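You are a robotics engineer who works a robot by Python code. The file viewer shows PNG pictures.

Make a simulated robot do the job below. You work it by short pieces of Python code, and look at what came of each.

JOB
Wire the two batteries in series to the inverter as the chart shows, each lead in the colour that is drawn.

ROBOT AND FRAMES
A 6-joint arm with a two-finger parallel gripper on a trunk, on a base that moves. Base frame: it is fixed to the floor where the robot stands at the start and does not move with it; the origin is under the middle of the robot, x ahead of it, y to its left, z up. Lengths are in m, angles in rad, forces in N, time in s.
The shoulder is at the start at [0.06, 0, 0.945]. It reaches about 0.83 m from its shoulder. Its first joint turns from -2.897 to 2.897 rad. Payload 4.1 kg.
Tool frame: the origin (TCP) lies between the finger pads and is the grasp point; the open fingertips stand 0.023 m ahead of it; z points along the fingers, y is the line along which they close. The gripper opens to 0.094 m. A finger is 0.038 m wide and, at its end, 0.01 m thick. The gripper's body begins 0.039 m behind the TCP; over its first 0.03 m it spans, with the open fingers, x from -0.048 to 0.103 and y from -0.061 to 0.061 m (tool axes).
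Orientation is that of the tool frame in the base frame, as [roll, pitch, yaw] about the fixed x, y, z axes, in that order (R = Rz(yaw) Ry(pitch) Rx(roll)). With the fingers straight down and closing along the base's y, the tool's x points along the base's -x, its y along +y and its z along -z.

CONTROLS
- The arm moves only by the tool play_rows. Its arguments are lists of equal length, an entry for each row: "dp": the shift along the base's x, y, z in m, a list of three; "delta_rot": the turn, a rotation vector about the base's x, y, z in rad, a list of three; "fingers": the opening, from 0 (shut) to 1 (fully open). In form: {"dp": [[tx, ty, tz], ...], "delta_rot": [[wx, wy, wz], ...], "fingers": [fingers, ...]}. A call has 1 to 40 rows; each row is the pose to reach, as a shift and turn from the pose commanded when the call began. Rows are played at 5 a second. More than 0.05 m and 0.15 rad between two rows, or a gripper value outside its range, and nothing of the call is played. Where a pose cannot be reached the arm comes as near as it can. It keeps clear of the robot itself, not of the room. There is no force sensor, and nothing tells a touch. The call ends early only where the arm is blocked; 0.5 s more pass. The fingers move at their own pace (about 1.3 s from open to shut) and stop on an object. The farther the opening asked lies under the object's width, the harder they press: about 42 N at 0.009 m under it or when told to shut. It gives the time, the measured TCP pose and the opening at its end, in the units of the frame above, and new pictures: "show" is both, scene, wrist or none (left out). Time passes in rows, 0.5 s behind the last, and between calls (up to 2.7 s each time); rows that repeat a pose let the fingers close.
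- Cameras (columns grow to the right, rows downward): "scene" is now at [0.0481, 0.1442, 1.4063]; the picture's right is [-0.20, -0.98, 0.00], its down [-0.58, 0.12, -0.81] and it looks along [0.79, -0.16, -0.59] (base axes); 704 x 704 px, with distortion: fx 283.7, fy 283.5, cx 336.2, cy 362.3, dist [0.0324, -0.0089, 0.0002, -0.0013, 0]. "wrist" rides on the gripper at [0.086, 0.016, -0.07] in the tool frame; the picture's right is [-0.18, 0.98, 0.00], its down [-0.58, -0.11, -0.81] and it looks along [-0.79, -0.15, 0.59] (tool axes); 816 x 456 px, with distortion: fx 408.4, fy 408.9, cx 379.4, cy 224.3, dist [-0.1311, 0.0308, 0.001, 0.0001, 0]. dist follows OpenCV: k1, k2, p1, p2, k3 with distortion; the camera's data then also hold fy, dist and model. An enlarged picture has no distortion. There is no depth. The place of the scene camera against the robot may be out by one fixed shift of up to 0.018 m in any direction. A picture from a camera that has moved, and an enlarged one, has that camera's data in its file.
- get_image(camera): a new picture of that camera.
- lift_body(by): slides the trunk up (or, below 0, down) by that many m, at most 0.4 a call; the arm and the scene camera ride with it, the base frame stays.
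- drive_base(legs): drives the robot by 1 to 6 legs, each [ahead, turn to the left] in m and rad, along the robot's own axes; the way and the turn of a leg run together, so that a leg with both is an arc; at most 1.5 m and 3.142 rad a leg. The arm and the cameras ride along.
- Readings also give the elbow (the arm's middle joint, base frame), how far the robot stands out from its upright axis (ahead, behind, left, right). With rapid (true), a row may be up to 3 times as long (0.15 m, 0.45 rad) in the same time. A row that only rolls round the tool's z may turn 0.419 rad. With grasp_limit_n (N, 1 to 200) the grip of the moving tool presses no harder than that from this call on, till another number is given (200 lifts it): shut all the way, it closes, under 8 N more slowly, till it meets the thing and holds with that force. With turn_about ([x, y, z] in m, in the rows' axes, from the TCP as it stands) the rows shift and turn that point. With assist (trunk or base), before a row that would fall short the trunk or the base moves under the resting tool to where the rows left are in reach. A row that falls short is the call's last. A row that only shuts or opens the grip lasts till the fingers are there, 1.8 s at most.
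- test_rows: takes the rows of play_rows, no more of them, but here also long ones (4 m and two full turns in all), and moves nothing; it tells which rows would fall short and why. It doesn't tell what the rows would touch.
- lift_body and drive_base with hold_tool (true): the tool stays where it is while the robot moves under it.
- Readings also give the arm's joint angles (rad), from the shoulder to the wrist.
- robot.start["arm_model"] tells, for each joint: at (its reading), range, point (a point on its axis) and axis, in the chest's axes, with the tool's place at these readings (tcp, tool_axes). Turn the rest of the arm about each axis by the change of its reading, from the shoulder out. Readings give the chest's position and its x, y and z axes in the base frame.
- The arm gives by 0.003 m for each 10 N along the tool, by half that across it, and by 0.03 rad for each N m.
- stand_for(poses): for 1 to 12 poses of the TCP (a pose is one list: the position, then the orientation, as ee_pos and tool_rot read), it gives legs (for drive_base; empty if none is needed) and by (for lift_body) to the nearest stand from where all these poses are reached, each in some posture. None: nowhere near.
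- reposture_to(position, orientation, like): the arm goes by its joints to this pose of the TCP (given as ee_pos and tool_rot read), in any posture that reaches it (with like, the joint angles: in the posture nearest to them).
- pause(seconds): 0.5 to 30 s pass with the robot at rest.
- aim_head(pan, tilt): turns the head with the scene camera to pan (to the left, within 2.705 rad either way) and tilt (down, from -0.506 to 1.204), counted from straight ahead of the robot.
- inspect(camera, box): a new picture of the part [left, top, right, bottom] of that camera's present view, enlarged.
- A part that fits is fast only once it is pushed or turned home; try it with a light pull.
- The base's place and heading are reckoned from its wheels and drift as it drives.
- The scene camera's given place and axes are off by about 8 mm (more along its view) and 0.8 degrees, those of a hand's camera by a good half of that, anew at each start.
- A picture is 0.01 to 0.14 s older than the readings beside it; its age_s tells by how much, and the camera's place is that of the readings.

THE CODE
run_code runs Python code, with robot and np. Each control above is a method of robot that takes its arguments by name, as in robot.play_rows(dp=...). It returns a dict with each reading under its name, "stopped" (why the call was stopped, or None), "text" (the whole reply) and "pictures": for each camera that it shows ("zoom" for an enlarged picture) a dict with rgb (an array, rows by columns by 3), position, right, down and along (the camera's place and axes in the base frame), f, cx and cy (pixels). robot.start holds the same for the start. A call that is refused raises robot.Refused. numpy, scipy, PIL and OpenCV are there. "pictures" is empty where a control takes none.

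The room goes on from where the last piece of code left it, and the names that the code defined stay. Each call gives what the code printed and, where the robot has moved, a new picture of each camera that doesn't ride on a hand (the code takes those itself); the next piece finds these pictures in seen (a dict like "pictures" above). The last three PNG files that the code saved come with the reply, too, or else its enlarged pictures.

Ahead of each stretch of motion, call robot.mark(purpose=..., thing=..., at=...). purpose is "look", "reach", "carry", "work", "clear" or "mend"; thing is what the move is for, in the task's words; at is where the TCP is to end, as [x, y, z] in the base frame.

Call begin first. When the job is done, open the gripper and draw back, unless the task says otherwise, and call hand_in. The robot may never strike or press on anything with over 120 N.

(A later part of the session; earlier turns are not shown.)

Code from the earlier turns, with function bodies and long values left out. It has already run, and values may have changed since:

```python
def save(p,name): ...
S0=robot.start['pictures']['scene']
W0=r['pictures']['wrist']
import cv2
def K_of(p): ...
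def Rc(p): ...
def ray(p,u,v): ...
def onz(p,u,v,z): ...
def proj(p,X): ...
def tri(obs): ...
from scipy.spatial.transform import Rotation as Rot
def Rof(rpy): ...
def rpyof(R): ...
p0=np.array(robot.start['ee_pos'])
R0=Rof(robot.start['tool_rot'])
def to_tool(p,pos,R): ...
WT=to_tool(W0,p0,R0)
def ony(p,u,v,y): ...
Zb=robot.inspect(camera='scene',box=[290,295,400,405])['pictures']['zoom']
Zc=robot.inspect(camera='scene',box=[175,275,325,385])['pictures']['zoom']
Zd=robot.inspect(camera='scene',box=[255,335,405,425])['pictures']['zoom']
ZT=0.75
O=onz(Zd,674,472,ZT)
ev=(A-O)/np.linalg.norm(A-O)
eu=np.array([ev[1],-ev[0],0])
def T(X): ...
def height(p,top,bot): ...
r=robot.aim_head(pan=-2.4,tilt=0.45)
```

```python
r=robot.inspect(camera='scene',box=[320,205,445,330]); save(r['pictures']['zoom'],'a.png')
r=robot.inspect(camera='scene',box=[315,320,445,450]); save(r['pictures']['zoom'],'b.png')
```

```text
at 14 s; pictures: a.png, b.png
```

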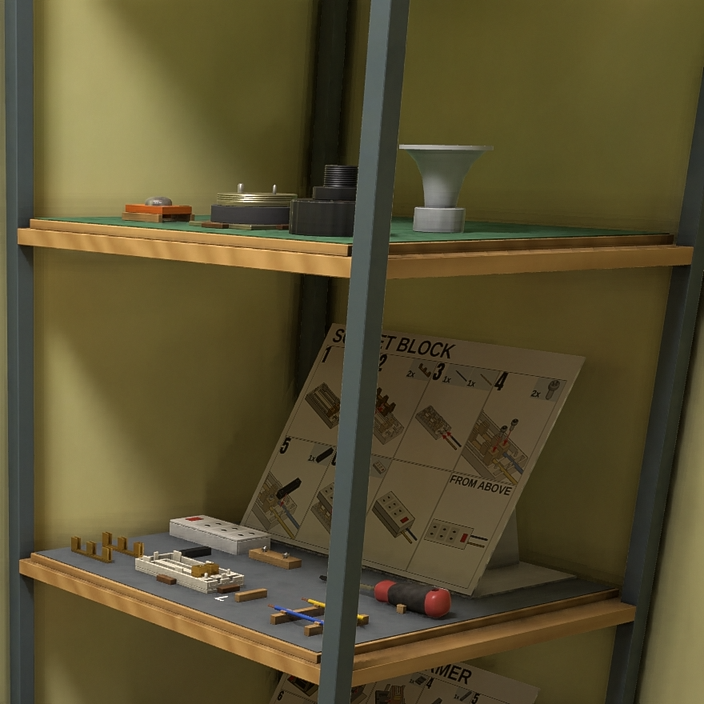

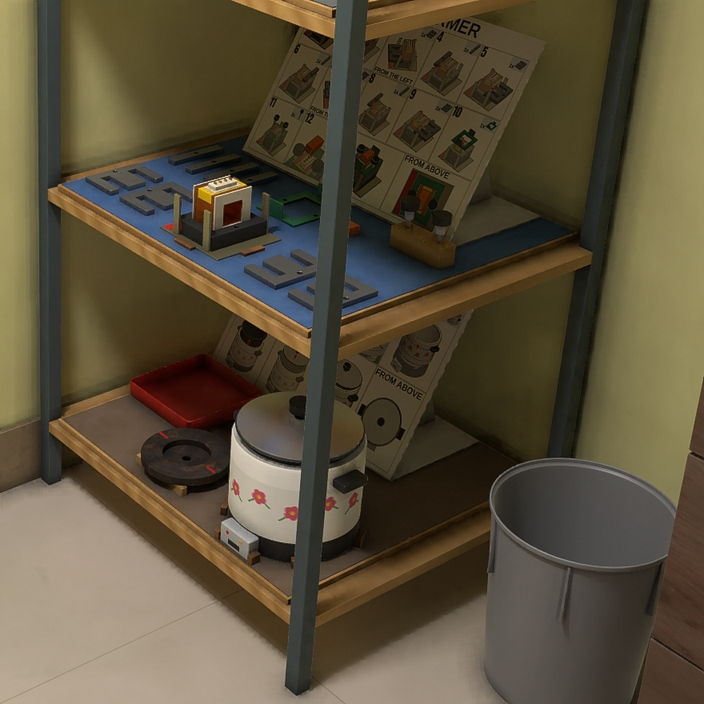

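```python
for n,uv in dict(iron=(166,630),iron2=(140,683),plug=(192,686),green=(151,580),tread=(135,578),basefl=(287,630),basefr=(457,589)).items():
    X=onz(S0,*uv,0.0); print(n,X,T(X))
AM=robot.start['arm_model']; JI=[0,1,3,4,5,6]
AT=np.array(AM['at']);RNG=np.array(AM['range']);PT=np.array(AM['point']);AX=np.array(AM['axis'])
def fk(q,pts=False):
    R=np.eye(3);t=np.zeros(3);P=[]
    for i in JI:
        P.append(R@PT[i]+t)
        Ri=Rot.from_rotvec(AX[i]/np.linalg.norm(AX[i])*(q[i]-AT[i])).as_matrix()
        t=t+R@(PT[i]-Ri@PT[i]);R=R@Ri
    p=R@np.array(AM['tcp'])+t;Rt=R@np.array(AM['tool_axes']).T
    return (p,Rt,P) if pts else (p,Rt)
from scipy.optimize import least_squares
def ik(p,R,q0):
    def f(x):
        q=np.zeros(7);q[JI]=x;pp,RR=fk(q)
        return np.r_[pp-p,0.2*Rot.from_matrix(RR@R.T).as_rotvec()]
    x0=np.clip(np.array(q0)[JI],RNG[JI,0]+1e-3,RNG[JI,1]-1e-3)
    s=least_squares(f,x0,bounds=(RNG[JI,0],RNG[JI,1]))
    q=np.zeros(7);q[JI]=s.x;return q,np.linalg.norm(s.fun)
def Rpick(yaw,alpha):
    d=np.array([np.cos(yaw),np.sin(yaw),0]);dn=np.array([0,0,-1.])
    z=dn*np.cos(alpha)+d*np.sin(alpha);x=-d*np.cos(alpha)+dn*np.sin(alpha)
    return np.stack([x,np.cross(z,x),z],1)
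def Rins(yaw,alpha):
    h=np.array([np.cos(yaw),np.sin(yaw),0]);up=np.array([0,0,1.])
    z=h*np.cos(alpha)-up*np.sin(alpha);x=up*np.cos(alpha)+h*np.sin(alpha)
    return np.stack([x,np.cross(z,x),z],1)
def evalstand(bu,bv,hd,hz):
    Rb=Rot.from_euler('z',hd).as_matrix();tb=np.array([bu,bv,hz-ZT])
    al=np.radians(5);out=[]
    L=[('r2',(0.03,0.08,0.024),Rpick(-1.35,al),[0,0,0,2,0,1,1.5]),('r1',(0.095,0.09,0.024),Rpick(-1.25,al),[0,0,0,2,0,1,1.5]),('y1',(0.122,0.405,0.024),Rpick(1.57,al),[0,0,0,2,0,1,-1.5]),('y2',(0.045,0.405,0.024),Rpick(1.37,al),[0,0,0,2,0,1,-1.5])]
    for n,s in dict(gp=(0.4,0.115,0.094),gm=(0.4,0.155,0.094),np_=(0.382,0.217,0.094),nm=(0.382,0.256,0.094),ip=(0.173,0.175,0.072),im=(0.189,0.231,0.072)).items():
        R=Rins(0.26,al);L.append((n,np.array(s)+[0,0,0.03]-R[:,2]*0.017,R,None))
    for n,p,R,q0 in L:
        best=None
        for q00 in ([q0] if q0 else [[0,0,0,2,2.4,1,0],[0,0,0,2,-2.4,1,0]]):
            q,e=ik(Rb.T@(np.array(p)-tb),Rb.T@R,q00)
            if best is None or e<best[1]: best=(q,e)
        print(n,best[0].round(2),round(best[1],4))
evalstand(-0.38,0.32,0,0.945)
```

```text
iron [0.4459 0.6899 0.    ] [-0.3938  0.8086 -0.75  ]
iron2 [ 0.3257  0.7375 -0.    ] [-0.5214  0.8289 -0.75  ]
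plug [0.2837 0.5709 0.    ] [-0.5262  0.6573 -0.75  ]
green [0.6195 0.7903 0.    ] [-0.2461  0.9443 -0.75  ]
tread [0.6406 0.8555 0.    ] [-0.2396  1.0125 -0.75  ]
basefl [0.354  0.2623 0.    ] [-0.3906  0.3712 -0.75  ]
basefr [ 0.3383 -0.4071  0.    ] [-0.2604 -0.2856 -0.75  ]
r2 [ 0.58  0.51  0.    2.   -0.11  0.58  0.87] 0.0
r1 [ 0.48  0.62  0.    1.79 -0.1   0.67  0.84] 0.0
y1 [-0.16  0.59  0.    1.86  0.14  0.69 -1.52] 0.0
y2 [-0.19  0.41  0.    2.17  0.16  0.53 -1.32] 0.0
gp [0.45 1.1  0.   1.08 2.08 0.84 0.8 ] 0.0
gm [0.38 1.04 0.   1.2  2.19 0.82 0.7 ] 0.0
np_ [0.29 0.93 0.   1.42 2.37 0.84 0.52] 0.0
nm [0.22 0.91 0.   1.47 2.47 0.83 0.45] 0.0
ip [0.57 0.64 0.   2.16 2.26 1.26 0.26] 0.0
im [0.41 0.62 0.   2.2  2.43 1.24 0.21] 0.0
at 14 s; pictures: none, as the robot has not moved
```

```python
evalstand(-0.33,0.26,0,0.945)
def sim(legs,x,n=10):
    x=np.array(x,float);out=[x.copy()]
    for L,th in legs:
        for i in range(n):
            x[:2]+=L/n*np.array([np.cos(x[2]+th/n/2),np.sin(x[2]+th/n/2)]);x[2]+=th/n;out.append(x.copy())
    return np.array(out)
x0=[-0.681,0.039,0.216]
s=least_squares(lambda a: sim([(a[0],a[1]),(a[0],a[2])],x0)[-1]-[-0.33,0.26,0.0],[0.2,0.7,-0.9]);print(s.x)
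tr=sim([(s.x[0],s.x[1]),(s.x[0],s.x[2])],x0)
for x in tr[::2]:
    Rb=np.array([[np.cos(x[2]),-np.sin(x[2])],[np.sin(x[2]),np.cos(x[2])]])
    print(x.round(2),[ (Rb.T@(np.array(o)-x[:2])).round(2) for o in [(-0.526,0.657),(-0.39,0.80),(0.03,0.04),(0.0,-0.08)]])
LEGS=[[s.x[0],s.x[1]],[s.x[0],s.x[2]]]
```

```text
r2 [ 0.51  0.35  0.    2.27 -0.15  0.46  0.97] 0.0
r1 [ 0.41  0.46  0.    2.08 -0.13  0.55  0.95] 0.0
y1 [-0.32  0.51  0.    2.    0.14  0.61 -1.37] 0.0
y2 [-0.39  0.35  0.    2.28  0.16  0.47 -1.12] 0.0
gp [0.38 0.89 0.   1.5  2.29 0.92 0.54] 0.0
gm [0.31 0.86 0.   1.57 2.39 0.91 0.46] 0.0
np_ [0.2  0.78 0.   1.73 2.56 0.93 0.33] 0.0
nm [0.11 0.77 0.   1.75 2.66 0.92 0.27] 0.0
ip [0.48 0.54 0.   2.41 2.38 1.35 0.13] 0.0
im [0.28 0.54 0.   2.44 2.59 1.34 0.09] 0.0
[ 0.215  0.799 -1.015]
[-0.68  0.04  0.22] [array([0.28, 0.57]), array([0.45, 0.68]), array([ 0.69, -0.15]), array([ 0.64, -0.26])]
[-0.64  0.05  0.38] [array([0.33, 0.52]), array([0.51, 0.6 ]), array([ 0.62, -0.26]), array([ 0.55, -0.36])]
[-0.6   0.07  0.54] [array([0.36, 0.47]), array([0.55, 0.52]), array([ 0.53, -0.35]), array([ 0.44, -0.44])]
[-0.57  0.1   0.7 ] [array([0.39, 0.41]), array([0.59, 0.43]), array([ 0.42, -0.42]), array([ 0.32, -0.5 ])]
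[-0.54  0.13  0.86] [array([0.41, 0.34]), array([0.6 , 0.33]), array([ 0.31, -0.48]), array([ 0.2 , -0.54])]
[-0.51  0.16  1.01] [array([0.41, 0.28]), array([0.61, 0.24]), array([ 0.18, -0.52]), array([ 0.07, -0.56])]
[-0.48  0.19  0.81] [array([0.31, 0.35]), array([0.5 , 0.35]), array([ 0.24, -0.48]), array([ 0.13, -0.54])]
[-0.45  0.22  0.61] [array([0.19, 0.4 ]), array([0.38, 0.44]), array([ 0.29, -0.42]), array([ 0.2 , -0.51])]
[-0.41  0.24  0.41] [array([0.06, 0.42]), array([0.24, 0.5 ]), array([ 0.33, -0.36]), array([ 0.25, -0.46])]
[-0.37  0.26  0.2 ] [array([-0.07,  0.42]), array([0.09, 0.54]), array([ 0.35, -0.29]), array([ 0.3, -0.4])]
[-0.33  0.26 -0.  ] [array([-0.2,  0.4]), array([-0.06,  0.54]), array([ 0.36, -0.22]), array([ 0.33, -0.34])]
at 14 s; pictures: none, as the robot has not moved
```

```python
s=least_squares(lambda a: sim([(a[0],a[1]),(a[0],a[2])],x0)[-1]-[-0.34,0.27,0.0],[0.2,0.7,-0.9])
LEGS=[[float(s.x[0]),float(s.x[1])],[float(s.x[0]),float(s.x[2])]]
robot.mark(purpose='reach',thing='the table with the batteries and leads',at=[0.58,-0.09,0.978])
robot.aim_head(pan=-0.3,tilt=0.8)
r=robot.drive_base(legs=LEGS);print(r['text']);ST=r
```

```text
t: 21.3
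ee_pos: [0.5874, -0.0816, 0.9786]
tool_rot: [-3.14, 0.001, 2.94]
opening: 0.094
joint angles: [0.801, -0.279, 0.0, 2.255, 0.0, 1.166, -0.801]
elbow: [0.4149, 0.1918, 1.2561]
trunk travel left (down, up): [-0.375, 0.215]
robot x, y, heading: [0.3783, 0.1617, -0.199]
stands out: [0.302, 0.263, 0.273, 0.268]
chest position: [0.3811, 0.1594, 0.9448]
chest axes: [[0.9797, -0.2003, 0.0005], [0.2003, 0.9797, -0.0001], [-0.0004, 0.0002, 1.0]]
head pan, tilt: [-0.298, 0.798]
at 21 s; pictures: scene
```

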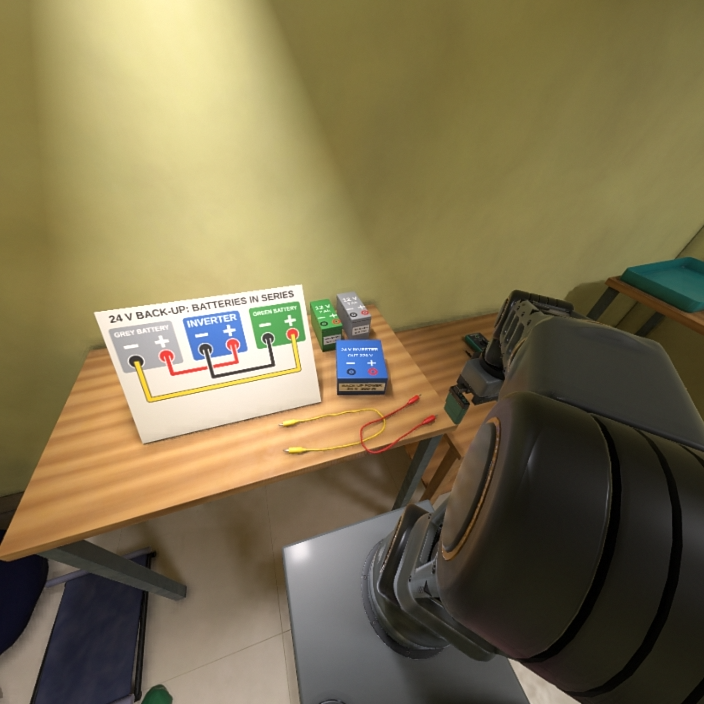

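```python
Z1=robot.inspect(camera='scene',box=[290,280,410,400])['pictures']['zoom']; save(Z1,'a.png')
Z2=robot.inspect(camera='scene',box=[270,330,460,480])['pictures']['zoom']; save(Z2,'b.png')
r=robot.get_image(camera='wrist'); W1=r['pictures']['wrist']; save(W1,'c.png')
S6=seen['scene']
```

```text
at 21 s; pictures: a.png, b.png, c.png
```

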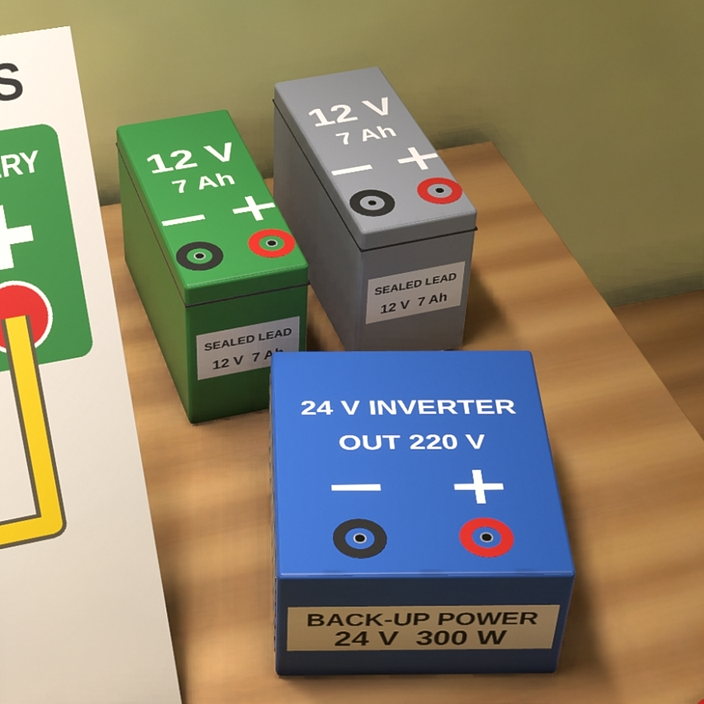

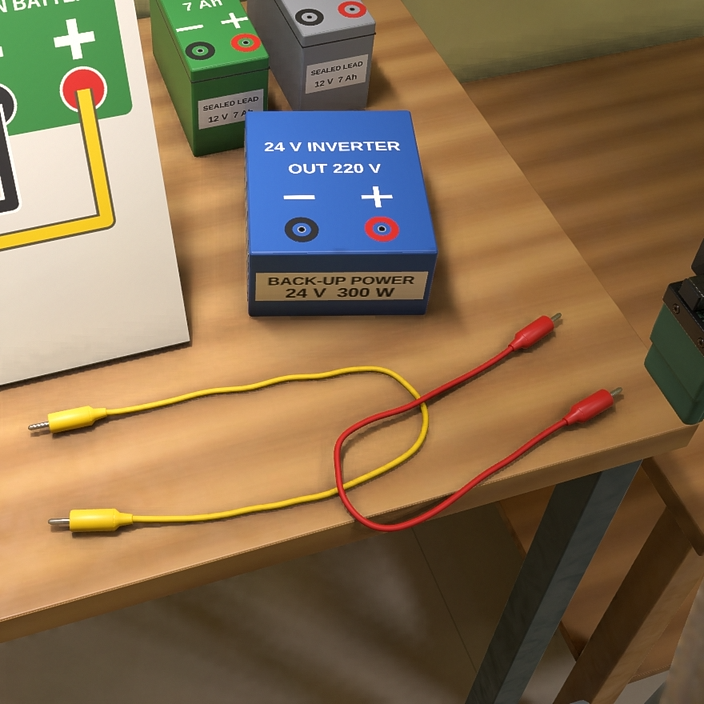

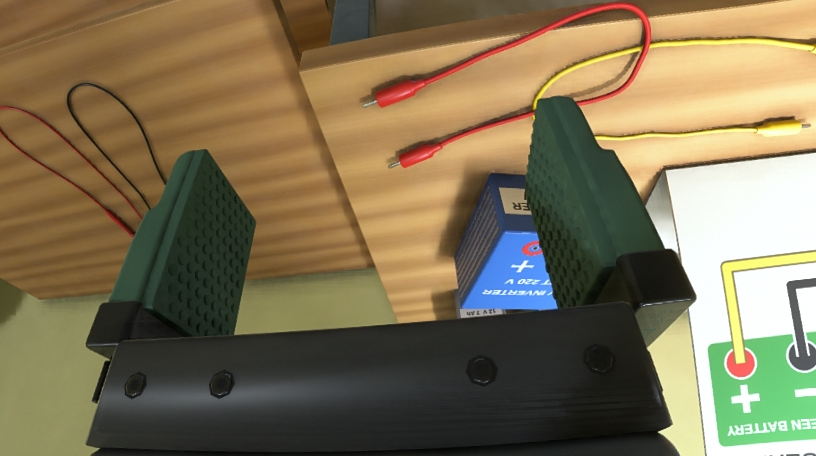

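```python
print('r2tip',tri([(Z2,622,390),(W1,362,103)]))
print('r1tip',tri([(Z2,561,316),(W1,388,165)]))
print('y1tip',tri([(Z2,28,428),(W1,812,125)]))
print('chart corner',tri([(Z2,190,344),(W1,664,168)]))
print('inv+',tri([(Z2,382,229),(W1,537,248)]))
print('inv corner bottom',tri([(Z2,428,315),(W1,490,174)]))
print('table corner',T(onz(W1,300,70,ZT)))
for n,a,b in [('nm',(223,177),(200,256)),('np',(284,177),(271,243)),('gm',(380,165),(372,203)),('gp',(440,165),(439,190)),('im',(251,374),(360,538)),('ip',(350,391),(486,537))]:
    X,e=tri([(Zb,*a),(Z1,*b)]);print(n,T(X),np.round(e,4),T(onz(Z1,*b,ZT+(0.072 if n[0]=='i' else 0.094))))
print('chart top',T(tri([(Zc,607,143),(Z1,70,26)])[0]))
print('table back',T(onz(Z1,493,142,ZT)))
CH=np.array(ST['chest position']);CR=np.array(ST['chest axes']).T
print(T(CH)); p,R=fk(ST['joint angles']);print(CH+CR@p,ST['ee_pos'],rpyof(CR@R))
```

```text
r2tip (array([ 0.6777, -0.1311,  0.7898]), [0.0042681735599436246, 0.004268173559943612])
r1tip (array([ 0.7439, -0.1349,  0.7938]), [0.004784288412299395, 0.004784288412299306])
y1tip (array([0.8395, 0.2325, 0.7891]), [0.001003373631543352, 0.0010033736315435806])
chart corner (array([0.853 , 0.1072, 0.7858]), [0.0028947085005573375, 0.0028947085005575127])
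inv+ (array([ 0.8271, -0.0302,  0.858 ]), [0.0028938493968860006, 0.002893849396886003])
inv corner bottom (array([ 0.7923, -0.0539,  0.7905]), [0.004766684629991792, 0.0047666846299915825])
table corner [0.0028 0.0046 0.    ]
nm [0.3683 0.2568 0.0996] [0.002 0.002] [0.3728 0.2567 0.094 ]
np [0.3691 0.2179 0.0994] [0.0021 0.0021] [0.3731 0.2177 0.094 ]
gm [0.3874 0.1559 0.0993] [0.0017 0.0017] [0.3918 0.1549 0.094 ]
gp [0.3884 0.1169 0.0992] [0.0016 0.0016] [0.3929 0.1156 0.094 ]
im [0.1723 0.2323 0.0809] [0.0028 0.0028] [0.1773 0.2318 0.072 ]
ip [0.1573 0.177  0.0806] [0.0027 0.0027] [0.1618 0.1759 0.072 ]
chart top [0.3121 0.3218 0.2761]
table back [0.5547 0.0106 0.    ]
[-0.3417  0.2767  0.1948]
[ 0.5866 -0.0824  0.9785] [0.5874, -0.0816, 0.9786] [3.1413 0.0002 2.94  ]
at 21 s; pictures: none, as the robot has not moved
```

```python
print(tri([(W0,475,288),(W1,362,103)]),tri([(W0,471,309),(W1,388,165)]))
def B(u,v,h): return O+eu*u+ev*v+np.array([0,0,h])
YT=np.arctan2(eu[1],eu[0])
def FK(q):
    p,R,P=fk(q,True);return CH+CR@p,CR@R,[CH+CR@x for x in P]
def IK(p,R,q0): return ik(CR.T@(np.array(p)-CH),CR.T@R,q0)
CT=np.array([0.086,0.016,-0.07]);CRt=Rc(WT)
mask=np.ones((456,816),np.uint8)
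for poly in ([(87,345),(110,300),(180,152),(208,149),(257,214),(236,336),(87,350)],[(525,182),(537,97),(575,97),(620,155),(695,290),(660,345),(555,308)],[(110,340),(632,301),(675,456),(85,456)]):
    cv2.fillPoly(mask,[np.array(poly)],0)
grid=np.array([B(u,v,0.01) for u in np.arange(0.27,0.56,0.035) for v in np.arange(0.33,0.85,0.04)])
def vis(q):
    p,R,P=FK(q);c=p+R@CT;Rw=R@CRt
    X=(grid-c)@Rw;ok=X[:,2]>0.05
    x=X[:,:2]/np.maximum(X[:,2:],0.05);r2=(x**2).sum(1,keepdims=True);ok&=r2[:,0]<2
    x=x*(1-0.1311*r2+0.0308*r2**2)*408.4+[379.4,224.3]
    ok&=(x[:,0]>5)&(x[:,0]<810)&(x[:,1]>5)&(x[:,1]<450)
    xi=np.clip(x.astype(int),0,[815,455]);ok&=mask[xi[:,1],xi[:,0]]>0
    ct=T(c);g=np.array([T(a) for a in grid])
    f0=ct[0]-0.16-0.56*ct[2];f1=g[:,0]-0.16-0.56*g[:,2]
    if f0<0:
        s=f0/(f0-f1);I=ct+s[:,None]*(g-ct);ok&=~((I[:,1]>0.32)&(I[:,1]<0.77)&(I[:,2]<0.3))
    return ok
def body(q):
    p,R,P=FK(q)
    pts=[p+R@np.array([x,y,z]) for x in(-0.048,0.11) for y in(-0.061,0.061) for z in(-0.039,-0.1)]+[p+R@np.array([x,y,0.023]) for x in(-.019,.019) for y in (-.06,.06)]
    rad=[0]*len(pts)
    for s in np.linspace(0,1,5): pts.append(P[2]*(1-s)+P[4]*s);rad.append(0.07)
    return np.array([T(a) for a in pts]),np.array(rad)
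def clear(q):
    b,rad=body(q)
    dv=np.maximum(0,0.32-b[:,1]);a=np.array([0.16,0.0]);e=np.array([0.32,0.30]);d=e-a
    s=np.clip((b[:,[0,2]]-a)@d/(d@d),0,1);dd=np.linalg.norm(b[:,[0,2]]-a-s[:,None]*d,axis=1)
    return min((np.hypot(dv,dd)-rad).min(),(0.56-b[:,0]-rad).min(),(b[:,2]-rad-0.13).min())
q0=np.array(ST['joint angles']);qp=np.array([0.51,0.35,0,2.27,-0.15,0.46,0.97])
rng=np.random.default_rng(0);res=[]
for i in range(14000):
    q=np.array([rng.uniform(-0.1,0.7),rng.uniform(0.3,1.1),0,rng.uniform(0.5,1.5),rng.uniform(-1.5,1.5),rng.uniform(0.3,1.6),rng.uniform(-2.9,2.9)])
    p,R,P=FK(q)
    if T(p)[0]<0.3 or (R@CRt)[:,2]@ev<0.1 or clear(q)<0.04: continue
    v=vis(q).mean()
    if v>0.5: res.append((v,q))
res.sort(key=lambda a:-a[0])
for v,q in res[:15]:
    p,R,P=FK(q);print(round(v,2),q.round(2),T(p).round(2),round(clear(q),3),(R[:,2]@np.stack([eu,ev,[0,0,1]],1)).round(2))
```

```text
(array([ 0.6887, -0.1399,  0.7834]), [0.0037170466260091077, 0.003717046626009075]) (array([ 0.763 , -0.1462,  0.7817]), [0.0030209529198773045, 0.003020952919877202])
1.0 [0.66 0.85 0.   0.75 1.35 1.27 2.47] [0.34 0.02 0.36] 0.163 [ 0.79  0.57 -0.22]
1.0 [0.65 0.92 0.   0.69 1.34 1.39 2.25] [0.33 0.03 0.34] 0.141 [ 0.71  0.67 -0.23]
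0.99 [0.68 0.72 0.   0.9  1.12 1.17 2.67] [ 0.31 -0.    0.35] 0.16 [ 0.81  0.42 -0.42]
0.99 [ 0.57  0.95  0.    0.64  0.7   1.33 -2.84] [0.33 0.03 0.24] 0.057 [ 0.51  0.42 -0.75]
0.99 [ 0.21  0.66  0.    0.88  0.15  1.22 -2.2 ] [0.33 0.18 0.3 ] 0.099 [ 0.39  0.06 -0.92]
0.99 [0.42 0.75 0.   0.78 1.02 1.2  2.37] [0.37 0.16 0.36] 0.12 [ 0.66  0.58 -0.47]
0.97 [ 0.29  0.81  0.    0.78  0.41  1.13 -2.57] [0.37 0.16 0.26] 0.082 [ 0.49  0.24 -0.84]
0.97 [0.33 0.99 0.   0.58 0.91 0.96 2.88] [0.44 0.16 0.28] 0.077 [ 0.74  0.44 -0.51]
0.97 [0.46 0.86 0.   0.77 1.16 0.96 2.54] [0.41 0.1  0.32] 0.118 [ 0.82  0.44 -0.36]
0.96 [ 0.49  0.94  0.    0.5   0.4   1.42 -2.64] [0.33 0.04 0.27] 0.093 [ 0.42  0.22 -0.88]
0.96 [0.65 0.81 0.   0.76 1.35 1.34 2.04] [0.32 0.04 0.38] 0.179 [ 0.74  0.63 -0.22]
0.96 [ 0.17  0.67  0.    0.89  0.16  0.99 -2.44] [0.37 0.2  0.32] 0.088 [ 0.58  0.04 -0.81]
0.96 [0.35 0.74 0.   1.02 1.25 0.92 2.46] [0.4  0.19 0.31] 0.098 [ 0.77  0.53 -0.36]
0.95 [ 0.41  0.68  0.    0.75  0.5   1.02 -2.69] [0.36 0.09 0.38] 0.146 [ 0.74  0.13 -0.66]
0.95 [0.45 0.86 0.   0.63 1.34 1.43 2.2 ] [0.35 0.17 0.4 ] 0.131 [ 0.55  0.81 -0.21]
at 21 s; pictures: none, as the robot has not moved
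```

```python
def cost(q):
    if clear(q)<0.11 or q[3]<0.7: return 99
    return 12*(1-vis(q).mean())+np.abs(q-q0)@[1,2,0,1,.5,.5,.5]+np.abs(q-qp)@[1,2,0,1,.5,.5,.5]
best=None
for qs in [res[5][1],res[10][1],res[4][1]]:
    qb=qs.copy();cb=cost(qb)
    for i in range(900):
        q=qb+rng.normal(size=7)*[.05,.04,0,.06,.08,.08,.1];c=cost(q)
        if c<cb: qb,cb=q,c
    p,R,P=FK(qb);print(round(cb,2),qb.round(2),vis(qb).mean(),T(p),clear(qb))
    if best is None or cb<best[0]: best=(cb,qb)
qlook=best[1]
class St: pass
G=St();G.p=np.array(ST['ee_pos']);G.R=Rof(ST['tool_rot']);G.f=1.0;G.q=q0.copy();G.last=ST
def rows(poses,fing):
    if np.isscalar(fing): fing=[fing]*len(poses)
    return dict(dp=[(p-G.p).tolist() for p,R in poses],delta_rot=[Rot.from_matrix(R@G.R.T).as_rotvec().tolist() for p,R in poses],fingers=[float(np.clip(f,0,1)) for f in fing])
def steps(poses):
    L=[(G.p,G.R)]+list(poses)
    return max(np.linalg.norm(a[0]-b[0]) for a,b in zip(L,L[1:])),max(Rot.from_matrix(a[1]@b[1].T).magnitude() for a,b in zip(L,L[1:]))
def resample(dense,dmax=0.04,amax=0.135,ease=True,nmin=2):
    s=[0]
    for a,b in zip(dense,dense[1:]):
        s.append(s[-1]+max(np.linalg.norm(a[0]-b[0])/dmax,Rot.from_matrix(a[1]@b[1].T).magnitude()/amax,1e-6))
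    s=np.array(s);tot=s[-1]
    n=max(nmin,int(np.ceil(tot))+(2 if ease else 0))
    w=np.ones(n)
    if ease and n>=4: w[0]=w[-1]=0.35;w[1]=min(w[1],0.75);w[-2]=min(w[-2],0.75)
    c=np.cumsum(w)/w.sum()*tot
    from scipy.spatial.transform import Slerp
    sl=Slerp(s,Rot.from_matrix([d[1] for d in dense]));Pp=np.array([d[0] for d in dense])
    return [(np.array([np.interp(x,s,Pp[:,k]) for k in range(3)]),sl(min(x,tot)).as_matrix()) for x in c]
def jpath(qs,n=40):
    out=[]
    for a,b in zip(qs,qs[1:]):
        for t in np.linspace(0,1,n): out.append(FK(a+(b-a)*t)[:2])
    return out
LOG=[]
def play(poses,fing,show='wrist',**kw):
    if np.isscalar(fing): fing=[fing]*len(poses)
    r=robot.play_rows(**rows(poses,fing),show=show,**kw)
    G.p,G.R=poses[-1];G.f=fing[-1];G.q=np.array(r['joint angles']);G.last=r
    G.mp=np.array(r['ee_pos']);G.mR=Rof(r['tool_rot'])
    print('t',r['t'],'stopped',r['stopped'],'T',T(G.mp),'err mm',((G.mp-G.p)*1000).round(1),'rot',Rot.from_matrix(G.mR@G.R.T).as_rotvec().round(3),'open',r['opening'],'q',G.q.round(2),'chest',r['chest position'])
    if r['stopped']: print(r['text'])
    return r
P1=resample(jpath([q0,qlook]));print(len(P1),steps(P1),[round(clear(q0+(qlook-q0)*t),2) for t in np.linspace(0,1,9)])
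print(robot.test_rows(**rows(P1,1.0))['text'])
```

```text
7.73 [0.5  0.45 0.   1.53 1.46 0.96 1.99] 0.9572649572649573 [0.2975 0.1379 0.3043] 0.11403871273658794
7.74 [0.49 0.46 0.   1.51 1.48 0.91 2.07] 0.9743589743589743 [0.3085 0.1335 0.3088] 0.11761105971822272
7.99 [ 0.38  0.48  0.    1.23  0.34  0.95 -2.44] 0.9743589743589743 [0.2948 0.1097 0.2939] 0.11058132382839092
29 (np.float64(0.01620185806635742), 0.1293046339531363) [np.float64(0.08), np.float64(0.07), np.float64(0.07), np.float64(0.07), np.float64(0.08), np.float64(0.09), np.float64(0.12), np.float64(0.12), np.float64(0.11)]
would fall short: row 27, 28, 29 (row 27: joint 5 at its end (1 is at the shoulder); short by 0.01 m and 4.276 rad; another posture of the arm reaches the last pose; with assist the robot looks for a place from which the rows are in reach)
at 21 s; pictures: scene
```

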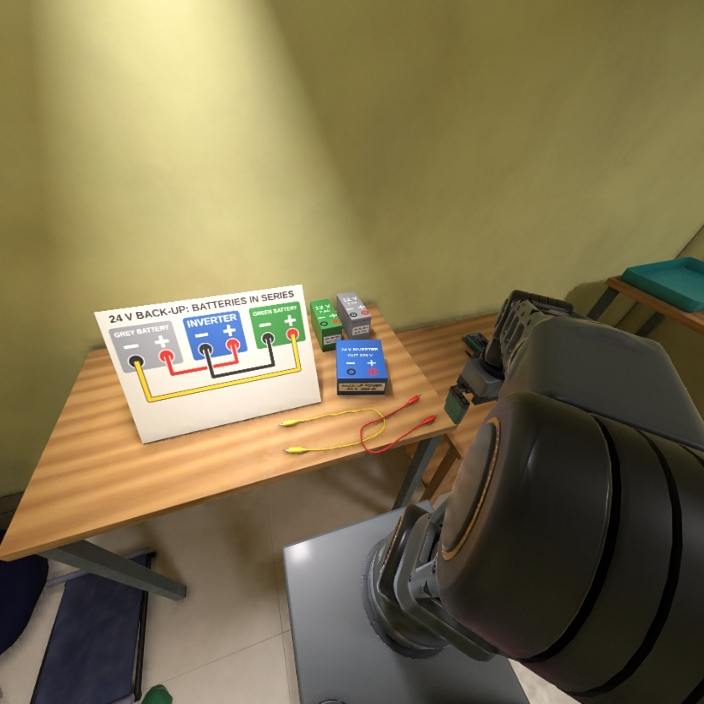

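```python
def rows(poses,fing):
    if np.isscalar(fing): fing=[fing]*len(poses)
    W=[];prev=np.zeros(3)
    for p,R in poses:
        w=Rot.from_matrix(R@G.R.T).as_rotvec();a=np.linalg.norm(w)
        if a>1e-6:
            w2=w*(a-2*np.pi)/a
            if np.linalg.norm(w2-prev)<np.linalg.norm(w-prev): w=w2
        W.append(w.tolist());prev=w
    return dict(dp=[(p-G.p).tolist() for p,R in poses],delta_rot=W,fingers=[float(np.clip(f,0,1)) for f in fing])
print(np.linalg.norm(rows(P1,1.)['delta_rot'],axis=1))
print(robot.test_rows(**rows(P1,1.0))['text'])
```

```text
[0.0456 0.1425 0.2718 0.4009 0.5298 0.6583 0.7866 0.9144 1.0418 1.1685
 1.2947 1.4202 1.545  1.6689 1.7921 1.9143 2.0354 2.1556 2.2745 2.3923
 2.5088 2.6238 2.7375 2.8494 2.9596 3.0681 3.1744 3.2528 3.2891]
every row is in reach
at 21 s; pictures: scene
```

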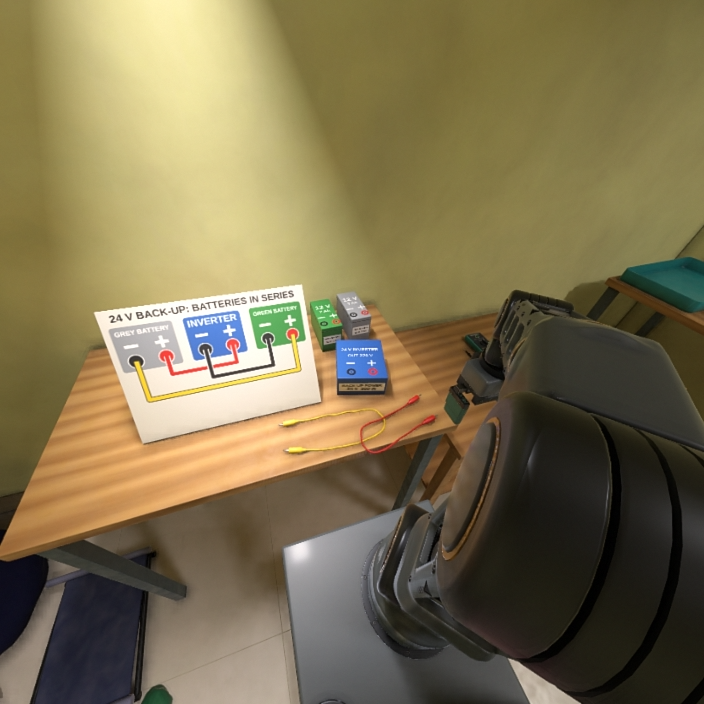

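```python
VIEWS={}
def snap(name,r=None):
    if r is None or 'wrist' not in r['pictures']: r2=robot.get_image(camera='wrist')
    else: r2=r
    p=dict(r2['pictures']['wrist']);p['tp']=np.array(G.last['ee_pos']);p['tR']=Rof(G.last['tool_rot']);p['q']=np.array(G.last['joint angles']);VIEWS[name]=p;return p
robot.mark(purpose='look',thing='black lead behind the chart',at=P1[-1][0].tolist())
r=play(P1,1.0);W2=snap('W2');save(W2,'a.png')
```

```text
t 27.5 stopped None T [0.2987 0.1374 0.3034] err mm [ 1.  -0.8 -0.9] rot [-0.003 -0.001  0.   ] open 0.094 q [0.5  0.45 0.   1.54 1.46 0.96 1.99] chest [0.3814, 0.1592, 0.9448]
at 27 s; pictures: scene, a.png
```

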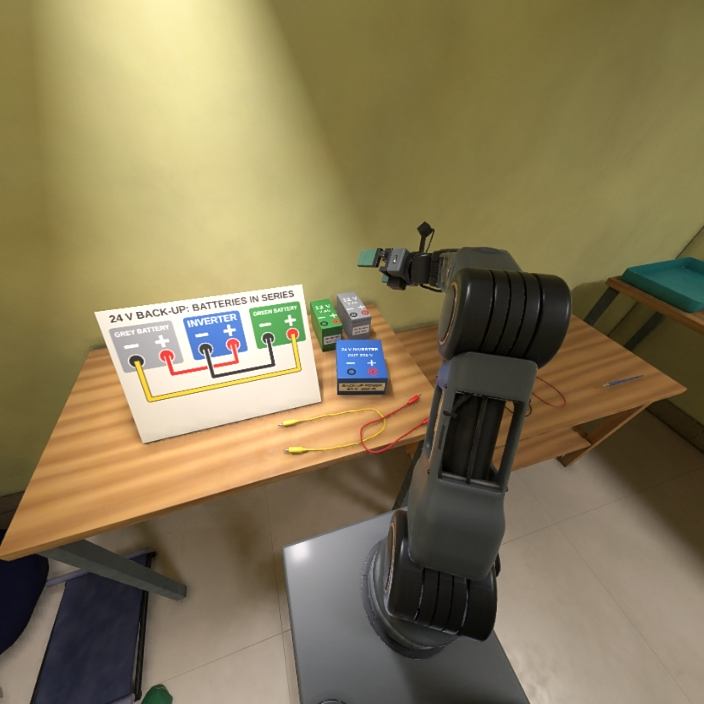

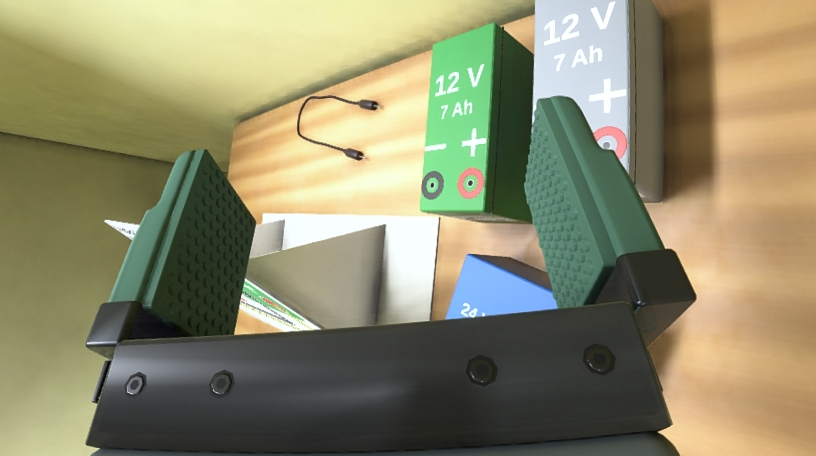

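```python
def zoom(box,name,cam='wrist',fn=None):
    p=dict(robot.inspect(camera=cam,box=[int(b) for b in box])['pictures']['zoom']);p['tp']=np.array(G.last['ee_pos']);p['tR']=Rof(G.last['tool_rot']);p['cam']=cam;VIEWS[name]=p
    if fn: save(p,fn)
    return p
zoom([215,60,435,185],'W2a',fn='a.png')
zoom([380,110,660,270],'W2b',fn='b.png')
zoom([340,205,470,335],'S2a','scene','c.png')
```

```text
at 27 s; pictures: a.png, b.png, c.png
```

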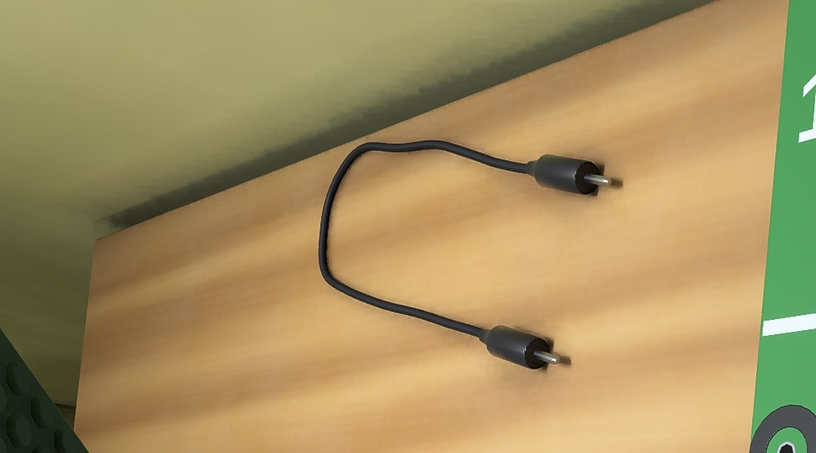

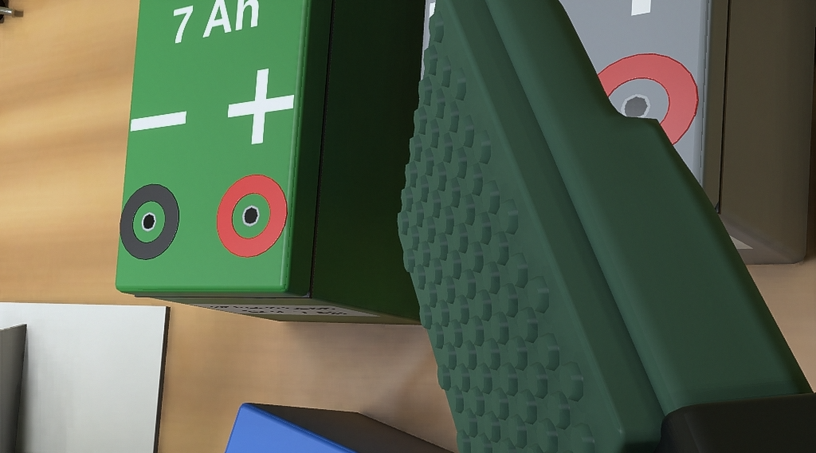

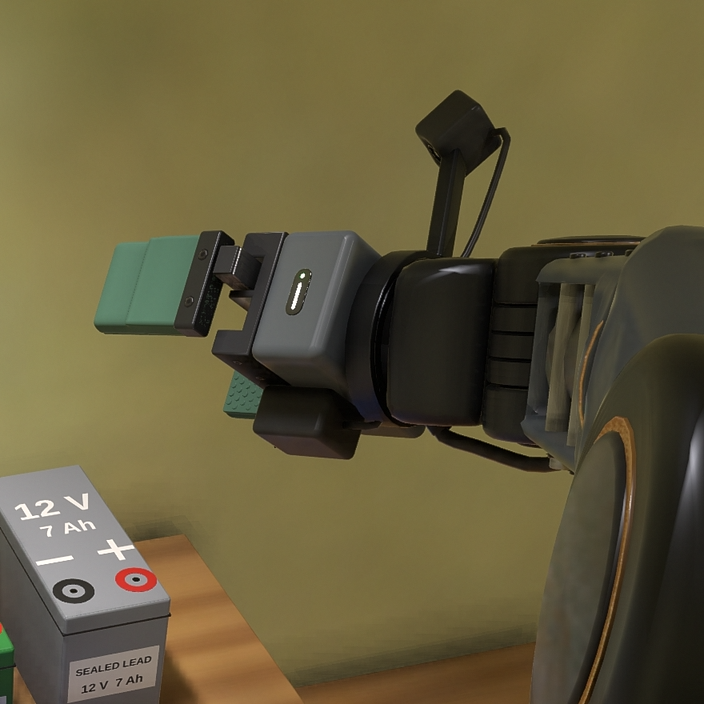

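```python
def addv(name,p,cam,stand,tp=None,tR=None):
    p=dict(p);p['cam']=cam;p['stand']=stand
    if tp is not None: p['tp']=np.array(tp);p['tR']=tR
    VIEWS[name]=p
addv('W0',W0,'wrist',0,p0,R0);addv('W1',W1,'wrist',1,ST['ee_pos'],Rof(ST['tool_rot']))
for n,p in dict(Zb=Zb,Zc=Zc,Zd=Zd).items(): addv(n,p,'scene',0)
for n,p in dict(Z1=Z1,Z2=Z2,S6=S6).items(): addv(n,p,'scene',1)
for n in('W2','W2a','W2b'): VIEWS[n]['cam']='wrist';VIEWS[n]['stand']=1
VIEWS['S2a']['stand']=1
OBS={
'nm':[('Zb',223,177),('Z1',200,256),('W2b',149,221.5)],
'np':[('Zb',284,177),('Z1',271,243),('W2b',250.5,215.5)],
'gp':[('Zb',440,165),('Z1',439,190),('W2b',636,106)],
'gm':[('Zb',380,165),('Z1',372,203)],
'im':[('Zb',251,374),('Z1',360,538)],
'ip':[('Zb',350,391),('Z1',486,537),('W1',537,248)],
'ibl':[('Zb',254,256),('Z1',273,351),('W2b',243,404)],
'ifr0':[('Zb',402,524),('Z1',558,673),('W1',490,174)],
'foot':[('Zc',629,420),('W2b',169,307)],
'chbr':[('Zc',607,553),('Z2',190,344),('W1',664,168)],
'chtr':[('Zc',607,143),('Z1',70,26)],
'r2tip':[('Zd',610,427),('Z2',622,390),('W1',362,103),('W0',475,288)],
'r1tip':[('Zd',585,362),('Z2',561,316),('W1',388,165),('W0',471,309)],
'y1tip':[('Zd',63,344),('Z2',28,428),('W1',812,125)],
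'y2tip':[('Zd',44,407),('Z2',48,521)],
'tfr':[('Zd',674,472),('W1',300,70),('W0',448,253)],
'tbr':[('Zd',580,85),('Z1',493,142)],
}
def corr(p,x):
    q=dict(p);Rm=Rc(p);o=np.array(p['position'],float)
    e=x[0:6] if p['cam']=='wrist' else x[6:12]
    o=o+Rm@e[:3];Rm=Rm@Rot.from_rotvec(e[3:]).as_matrix()
    k=p.get('stand',1)
    if k!=1:
        j=12+3*(0 if k==0 else k-1)
        Rz=Rot.from_euler('z',x[j+2]).as_matrix();c=np.array([0.3,0.1,0]);o=Rz@(o-c)+c+[x[j],x[j+1],0];Rm=Rz@Rm
    q['position']=o;q['right'],q['down'],q['along']=Rm.T;return q
NX=15
PRI=np.array([.003,.003,.005,.006,.006,.006,.006,.006,.01,.01,.01,.01,.01,.01,.02])
def ba(extra=None,verbose=True):
    names=list(OBS)
    X0=np.array([tri([(VIEWS[v],u,w) for v,u,w in OBS[n]])[0] for n in names])
    def f(z):
        x=z[:NX];X=z[NX:].reshape(-1,3);C={};out=[x/PRI]
        for n,P in zip(names,X):
            for v,u,w in OBS[n]:
                if v not in C: C[v]=corr(VIEWS[v],x)
                c=C[v];sig=np.hypot(1.0,c['f']*0.0015)
                out.append((proj(c,P)[0]-[u,w])/sig)
        if extra: out.append(extra(x,dict(zip(names,X))))
        return np.concatenate(out)
    s=least_squares(f,np.r_[np.zeros(NX),X0.ravel()],loss='soft_l1',f_scale=2)
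    cov=np.linalg.pinv(s.jac.T@s.jac);sd=np.sqrt(np.diag(cov))
    x=s.x[:NX];X=dict(zip(names,s.x[NX:].reshape(-1,3)))
    if verbose:
        print('cost',s.cost,'x',x,'sd',sd[:NX])
        for i,n in enumerate(names): print(n,T(X[n]),'sd',(sd[NX+3*i:NX+3*i+3]*1000).round(1),[ (v,np.round(proj(corr(VIEWS[v],x),X[n])[0]-[u,w],1).tolist()) for v,u,w in OBS[n]])
    return x,X
XC,PX=ba()
```

```text
cost 27.62862025332703 x [ 0.0014 -0.0009 -0.0036 -0.002   0.0025  0.003  -0.0002  0.002  -0.0047
  0.009  -0.0013 -0.0125  0.0072  0.0094  0.0011] sd [0.0022 0.0024 0.0039 0.0046 0.0046 0.0052 0.0044 0.0041 0.0066 0.0052
 0.0058 0.0054 0.0035 0.0032 0.0053]
nm [0.335  0.2682 0.1317] sd [3.7 2.3 4.5] [('Zb', [0.2, -0.4]), ('Z1', [0.3, 0.8]), ('W2b', [-0.1, -0.1])]
np [0.3363 0.2311 0.1318] sd [3.7 2.  4.6] [('Zb', [-0.5, -0.3]), ('Z1', [0.5, 0.3]), ('W2b', [-0.0, -0.1])]
gp [0.3585 0.1351 0.1319] sd [3.8 1.7 5.2] [('Zb', [-1.8, -1.7]), ('Z1', [-1.9, -0.7]), ('W2b', [0.6, 0.4])]
gm [0.357  0.1713 0.1308] sd [7.4 3.5 6.4] [('Zb', [0.2, -0.3]), ('Z1', [-0.1, 0.2])]
im [0.1523 0.2423 0.1088] sd [4.7 2.6 5.7] [('Zb', [0.1, -0.1]), ('Z1', [-0.1, 0.1])]
ip [0.1361 0.1899 0.1111] sd [3.7 2.  4.7] [('Zb', [-2.1, -1.3]), ('Z1', [0.4, 0.8]), ('W1', [-0.5, 0.0])]
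ibl [0.2832 0.2449 0.1064] sd [3.1 2.  4.6] [('Zb', [3.4, -0.5]), ('Z1', [0.2, 2.3]), ('W2b', [-0.7, -0.4])]
ifr0 [0.1067 0.159  0.0444] sd [3.8 2.1 5.4] [('Zb', [-0.4, -0.5]), ('Z1', [0.6, -2.7]), ('W1', [0.2, -1.1])]
foot [0.3156 0.332  0.0409] sd [3.9 3.  5.4] [('Zc', [-0.1, -0.1]), ('W2b', [0.0, 0.0])]
chbr [0.1278 0.3289 0.0417] sd [3.8 2.7 5.3] [('Zc', [-0.5, 0.2]), ('Z2', [0.3, -1.0]), ('W1', [0.1, -0.4])]
chtr [0.2762 0.3317 0.3013] sd [7.1 3.  4.9] [('Zc', [0.1, -0.1]), ('Z1', [-0.1, 0.1])]
r2tip [0.0103 0.0587 0.0462] sd [3.5 2.3 5.6] [('Zd', [-0.0, 0.8]), ('Z2', [-0.3, -0.3]), ('W1', [-0.6, 0.5]), ('W0', [1.2, -0.5])]
r1tip [0.0791 0.0683 0.0461] sd [3.9 2.3 5.7] [('Zd', [1.0, 0.4]), ('Z2', [-0.3, -1.2]), ('W1', [-0.2, -0.3]), ('W0', [0.9, -0.2])]
y1tip [0.0859 0.4471 0.0453] sd [3.6 3.7 5.2] [('Zd', [-0.5, -0.0]), ('Z2', [0.2, 0.6]), ('W1', [-0.1, 0.3])]
y2tip [0.0177 0.4442 0.0454] sd [4.6 3.8 6.8] [('Zd', [0.7, -0.4]), ('Z2', [-0.3, 0.3])]
tfr [-0.0134  0.0159  0.0245] sd [3.9 3.  6.9] [('Zd', [0.5, 5.6]), ('W1', [1.0, -0.3]), ('W0', [-1.6, 11.5])]
tbr [0.5251 0.0297 0.0353] sd [10.7  6.1  8.9] [('Zd', [0.3, -0.5]), ('Z1', [-0.2, 0.5])]
at 27 s; pictures: none, as the robot has not moved
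```

```python
OBS['tfr']=[('Zd',674,472),('W1',301,68)]
XC,PX=ba(verbose=False)
print({k:(v[2]).round(4) for k,v in PX.items()})
ZT=0.789
def V(n): return corr(VIEWS[n],XC)
a=onz(V('S6'),0,557,ZT);b=onz(V('Z2'),0,619,ZT);c=onz(V('Z2'),600,450,ZT);O=onz(V('W1'),301,68,ZT)
ev=(b-c)/np.linalg.norm(b-c);eu=np.array([ev[1],-ev[0],0]);YT=np.arctan2(eu[1],eu[0]);print(O,YT)
for n in PX: print(n,T(PX[n]))
for n,uv in dict(b1tip=(610,183),b1face=(588,178),b1sh=(543,170),b1end=(526,169),b2tip=(557,360),b2face=(538,353),b2sh=(495,340),b2end=(481,334)).items(): print(n,T(onz(V('W2a'),*uv,ZT+0.007)))
for uv in [(440,145),(365,148),(327,220),(325,275),(400,310)]: print('cord',T(onz(V('W2a'),*uv,ZT+0.002)))
for uv in [(95,239),(715,0)]: print('edge',T(onz(V('W2a'),*uv,ZT)))
for uv in [(385,225),(378,322),(284,219),(262,214),(438,217)]: print('foot',T(onz(V('W2'),*uv,ZT+0.003)))
print('wall base',T(onz(corr(dict(S0,cam='scene',stand=0),XC),300,432,0)))
print('chest',T(CH))
zoom([90,180,450,340],'W2c',fn='a.png');VIEWS['W2c']['stand']=1
```

```text
{'nm': np.float64(0.8808), 'np': np.float64(0.8809), 'gp': np.float64(0.8811), 'gm': np.float64(0.88), 'im': np.float64(0.8585), 'ip': np.float64(0.8601), 'ibl': np.float64(0.8557), 'ifr0': np.float64(0.7936), 'foot': np.float64(0.7903), 'chbr': np.float64(0.7913), 'chtr': np.float64(1.0501), 'r2tip': np.float64(0.7952), 'r1tip': np.float64(0.795), 'y1tip': np.float64(0.7954), 'y2tip': np.float64(0.7953), 'tfr': np.float64(0.7896), 'tbr': np.float64(0.7844)}
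[ 0.6368 -0.1594  0.789 ] -0.19633748972300574
nm [0.3635 0.2394 0.0918]
np [0.3639 0.2023 0.0919]
gp [0.3838 0.1059 0.0921]
gm [0.3832 0.1423 0.091 ]
im [0.1801 0.2176 0.0695]
ip [0.1635 0.1655 0.0711]
ibl [0.3112 0.2172 0.0667]
ifr0 [0.1335 0.1352 0.0046]
foot [0.3459 0.3033 0.0013]
chbr [0.1576 0.3042 0.0023]
chtr [0.3053 0.3043 0.2611]
r2tip [0.0352 0.0372 0.0062]
r1tip [0.1041 0.0453 0.006 ]
y1tip [0.118  0.4228 0.0064]
y2tip [0.0502 0.4213 0.0063]
tfr [-0.0003  0.0001  0.0006]
tbr [ 0.549  -0.0032 -0.0046]
b1tip [0.4846 0.4119 0.007 ]
b1face [0.4889 0.4249 0.007 ]
b1sh [0.4972 0.4529 0.007 ]
b1end [0.4997 0.4639 0.007 ]
b2tip [0.4199 0.432  0.007 ]
b2face [0.4237 0.444  0.007 ]
b2sh [0.4314 0.4724 0.007 ]
b2end [0.4348 0.4823 0.007 ]
cord [0.5252 0.5345 0.002 ]
cord [0.5364 0.5975 0.002 ]
cord [0.5062 0.6256 0.002 ]
cord [0.4785 0.6216 0.002 ]
cord [0.4537 0.5521 0.002 ]
edge [0.542  0.9242 0.    ]
edge [0.5459 0.3733 0.    ]
foot [0.3345 0.3864 0.003 ]
foot [0.2177 0.3813 0.003 ]
foot [0.3348 0.6358 0.003 ]
foot [0.3417 0.7207 0.003 ]
foot [0.3463 0.3047 0.003 ]
wall base [ 0.5672  0.4101 -0.789 ]
chest [-0.313   0.2628  0.1558]
at 27 s; pictures: a.png
```

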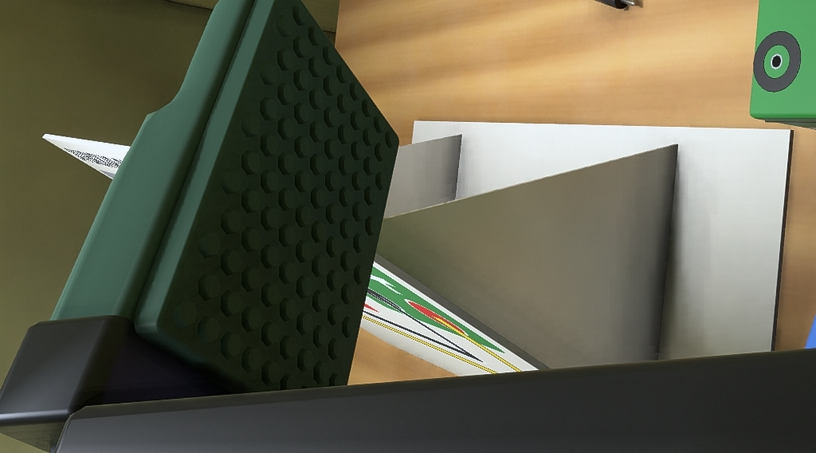

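```python
for n,uv in dict(r2tip=(622,390),r2face=(608,397),r2sh=(577,415),r2end=(563,422)).items(): print(n,T(onz(V('Z2'),*uv,ZT+0.007)))
for n,uv in dict(r2tip=(362,103),r2face=(378,99),r2sh=(412,88),r2end=(426,83)).items(): print(n,T(onz(V('W1'),*uv,ZT+0.007)))
ALPHA=np.radians(6);GAP=0.009;RP=0.0072
def grasp_pose(face,yaw,zt,alpha=ALPHA,gap=GAP,clr=0.0):
    # face: xy of plug's front face; yaw: direction of the pin (base frame)
    R=Rpick(yaw,alpha);d=np.array([np.cos(yaw),np.sin(yaw),0])
    low=R@np.array([0.019,0,0.023]);front=R@np.array([-0.019,0,0.023])
    p=np.array([face[0],face[1],0])-d*(gap+front@d);p[2]=zt+clr-low[2]
    return p,R
tip=onz(V('W1'),362,103,ZT+.007);end=onz(V('W1'),426,83,ZT+.007);face=onz(V('W1'),378,99,ZT+.007)
yaw=np.arctan2(*(tip-end)[[1,0]]);print(yaw,yaw-YT)
gp,gR=grasp_pose(face,yaw,ZT);hp=gp+[0,0,0.05]
qh,e=IK(hp,gR,qp);print(qh,e,T(gp))
P=resample(jpath([G.q,qh]));print(len(P),steps(P));print(np.array([T(p) for p,R in P[::2]]))
print(robot.test_rows(**rows(P,0.42))['text'])
```

```text
r2tip [0.035  0.0373 0.007 ]
r2face [0.0327 0.0492 0.007 ]
r2sh [0.0261 0.0762 0.007 ]
r2end [0.0239 0.0877 0.007 ]
r2tip [0.0341 0.0376 0.007 ]
r2face [0.0329 0.0501 0.007 ]
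r2sh [0.0279 0.0764 0.007 ]
r2end [0.0255 0.0869 0.007 ]
-1.593953936197669 -1.3976164464746632
[ 0.5291  0.0752  0.      2.2851 -0.1215  0.7171  0.9522] 1.6970173498391051e-12 [0.0277 0.0799 0.0249]
20 (np.float64(0.022156915352495993), 0.1279764240757218)
[[0.3176 0.109  0.2589]
 [0.2936 0.1122 0.2288]
 [0.2628 0.1135 0.197 ]
 [0.2295 0.1124 0.1687]
 [0.1946 0.1095 0.1442]
 [0.1593 0.105  0.1236]
 [0.1244 0.0994 0.1068]
 [0.0907 0.0931 0.0934]
 [0.0587 0.0866 0.083 ]
 [0.0326 0.081  0.0761]]
every row is in reach
at 27 s; pictures: scene
```

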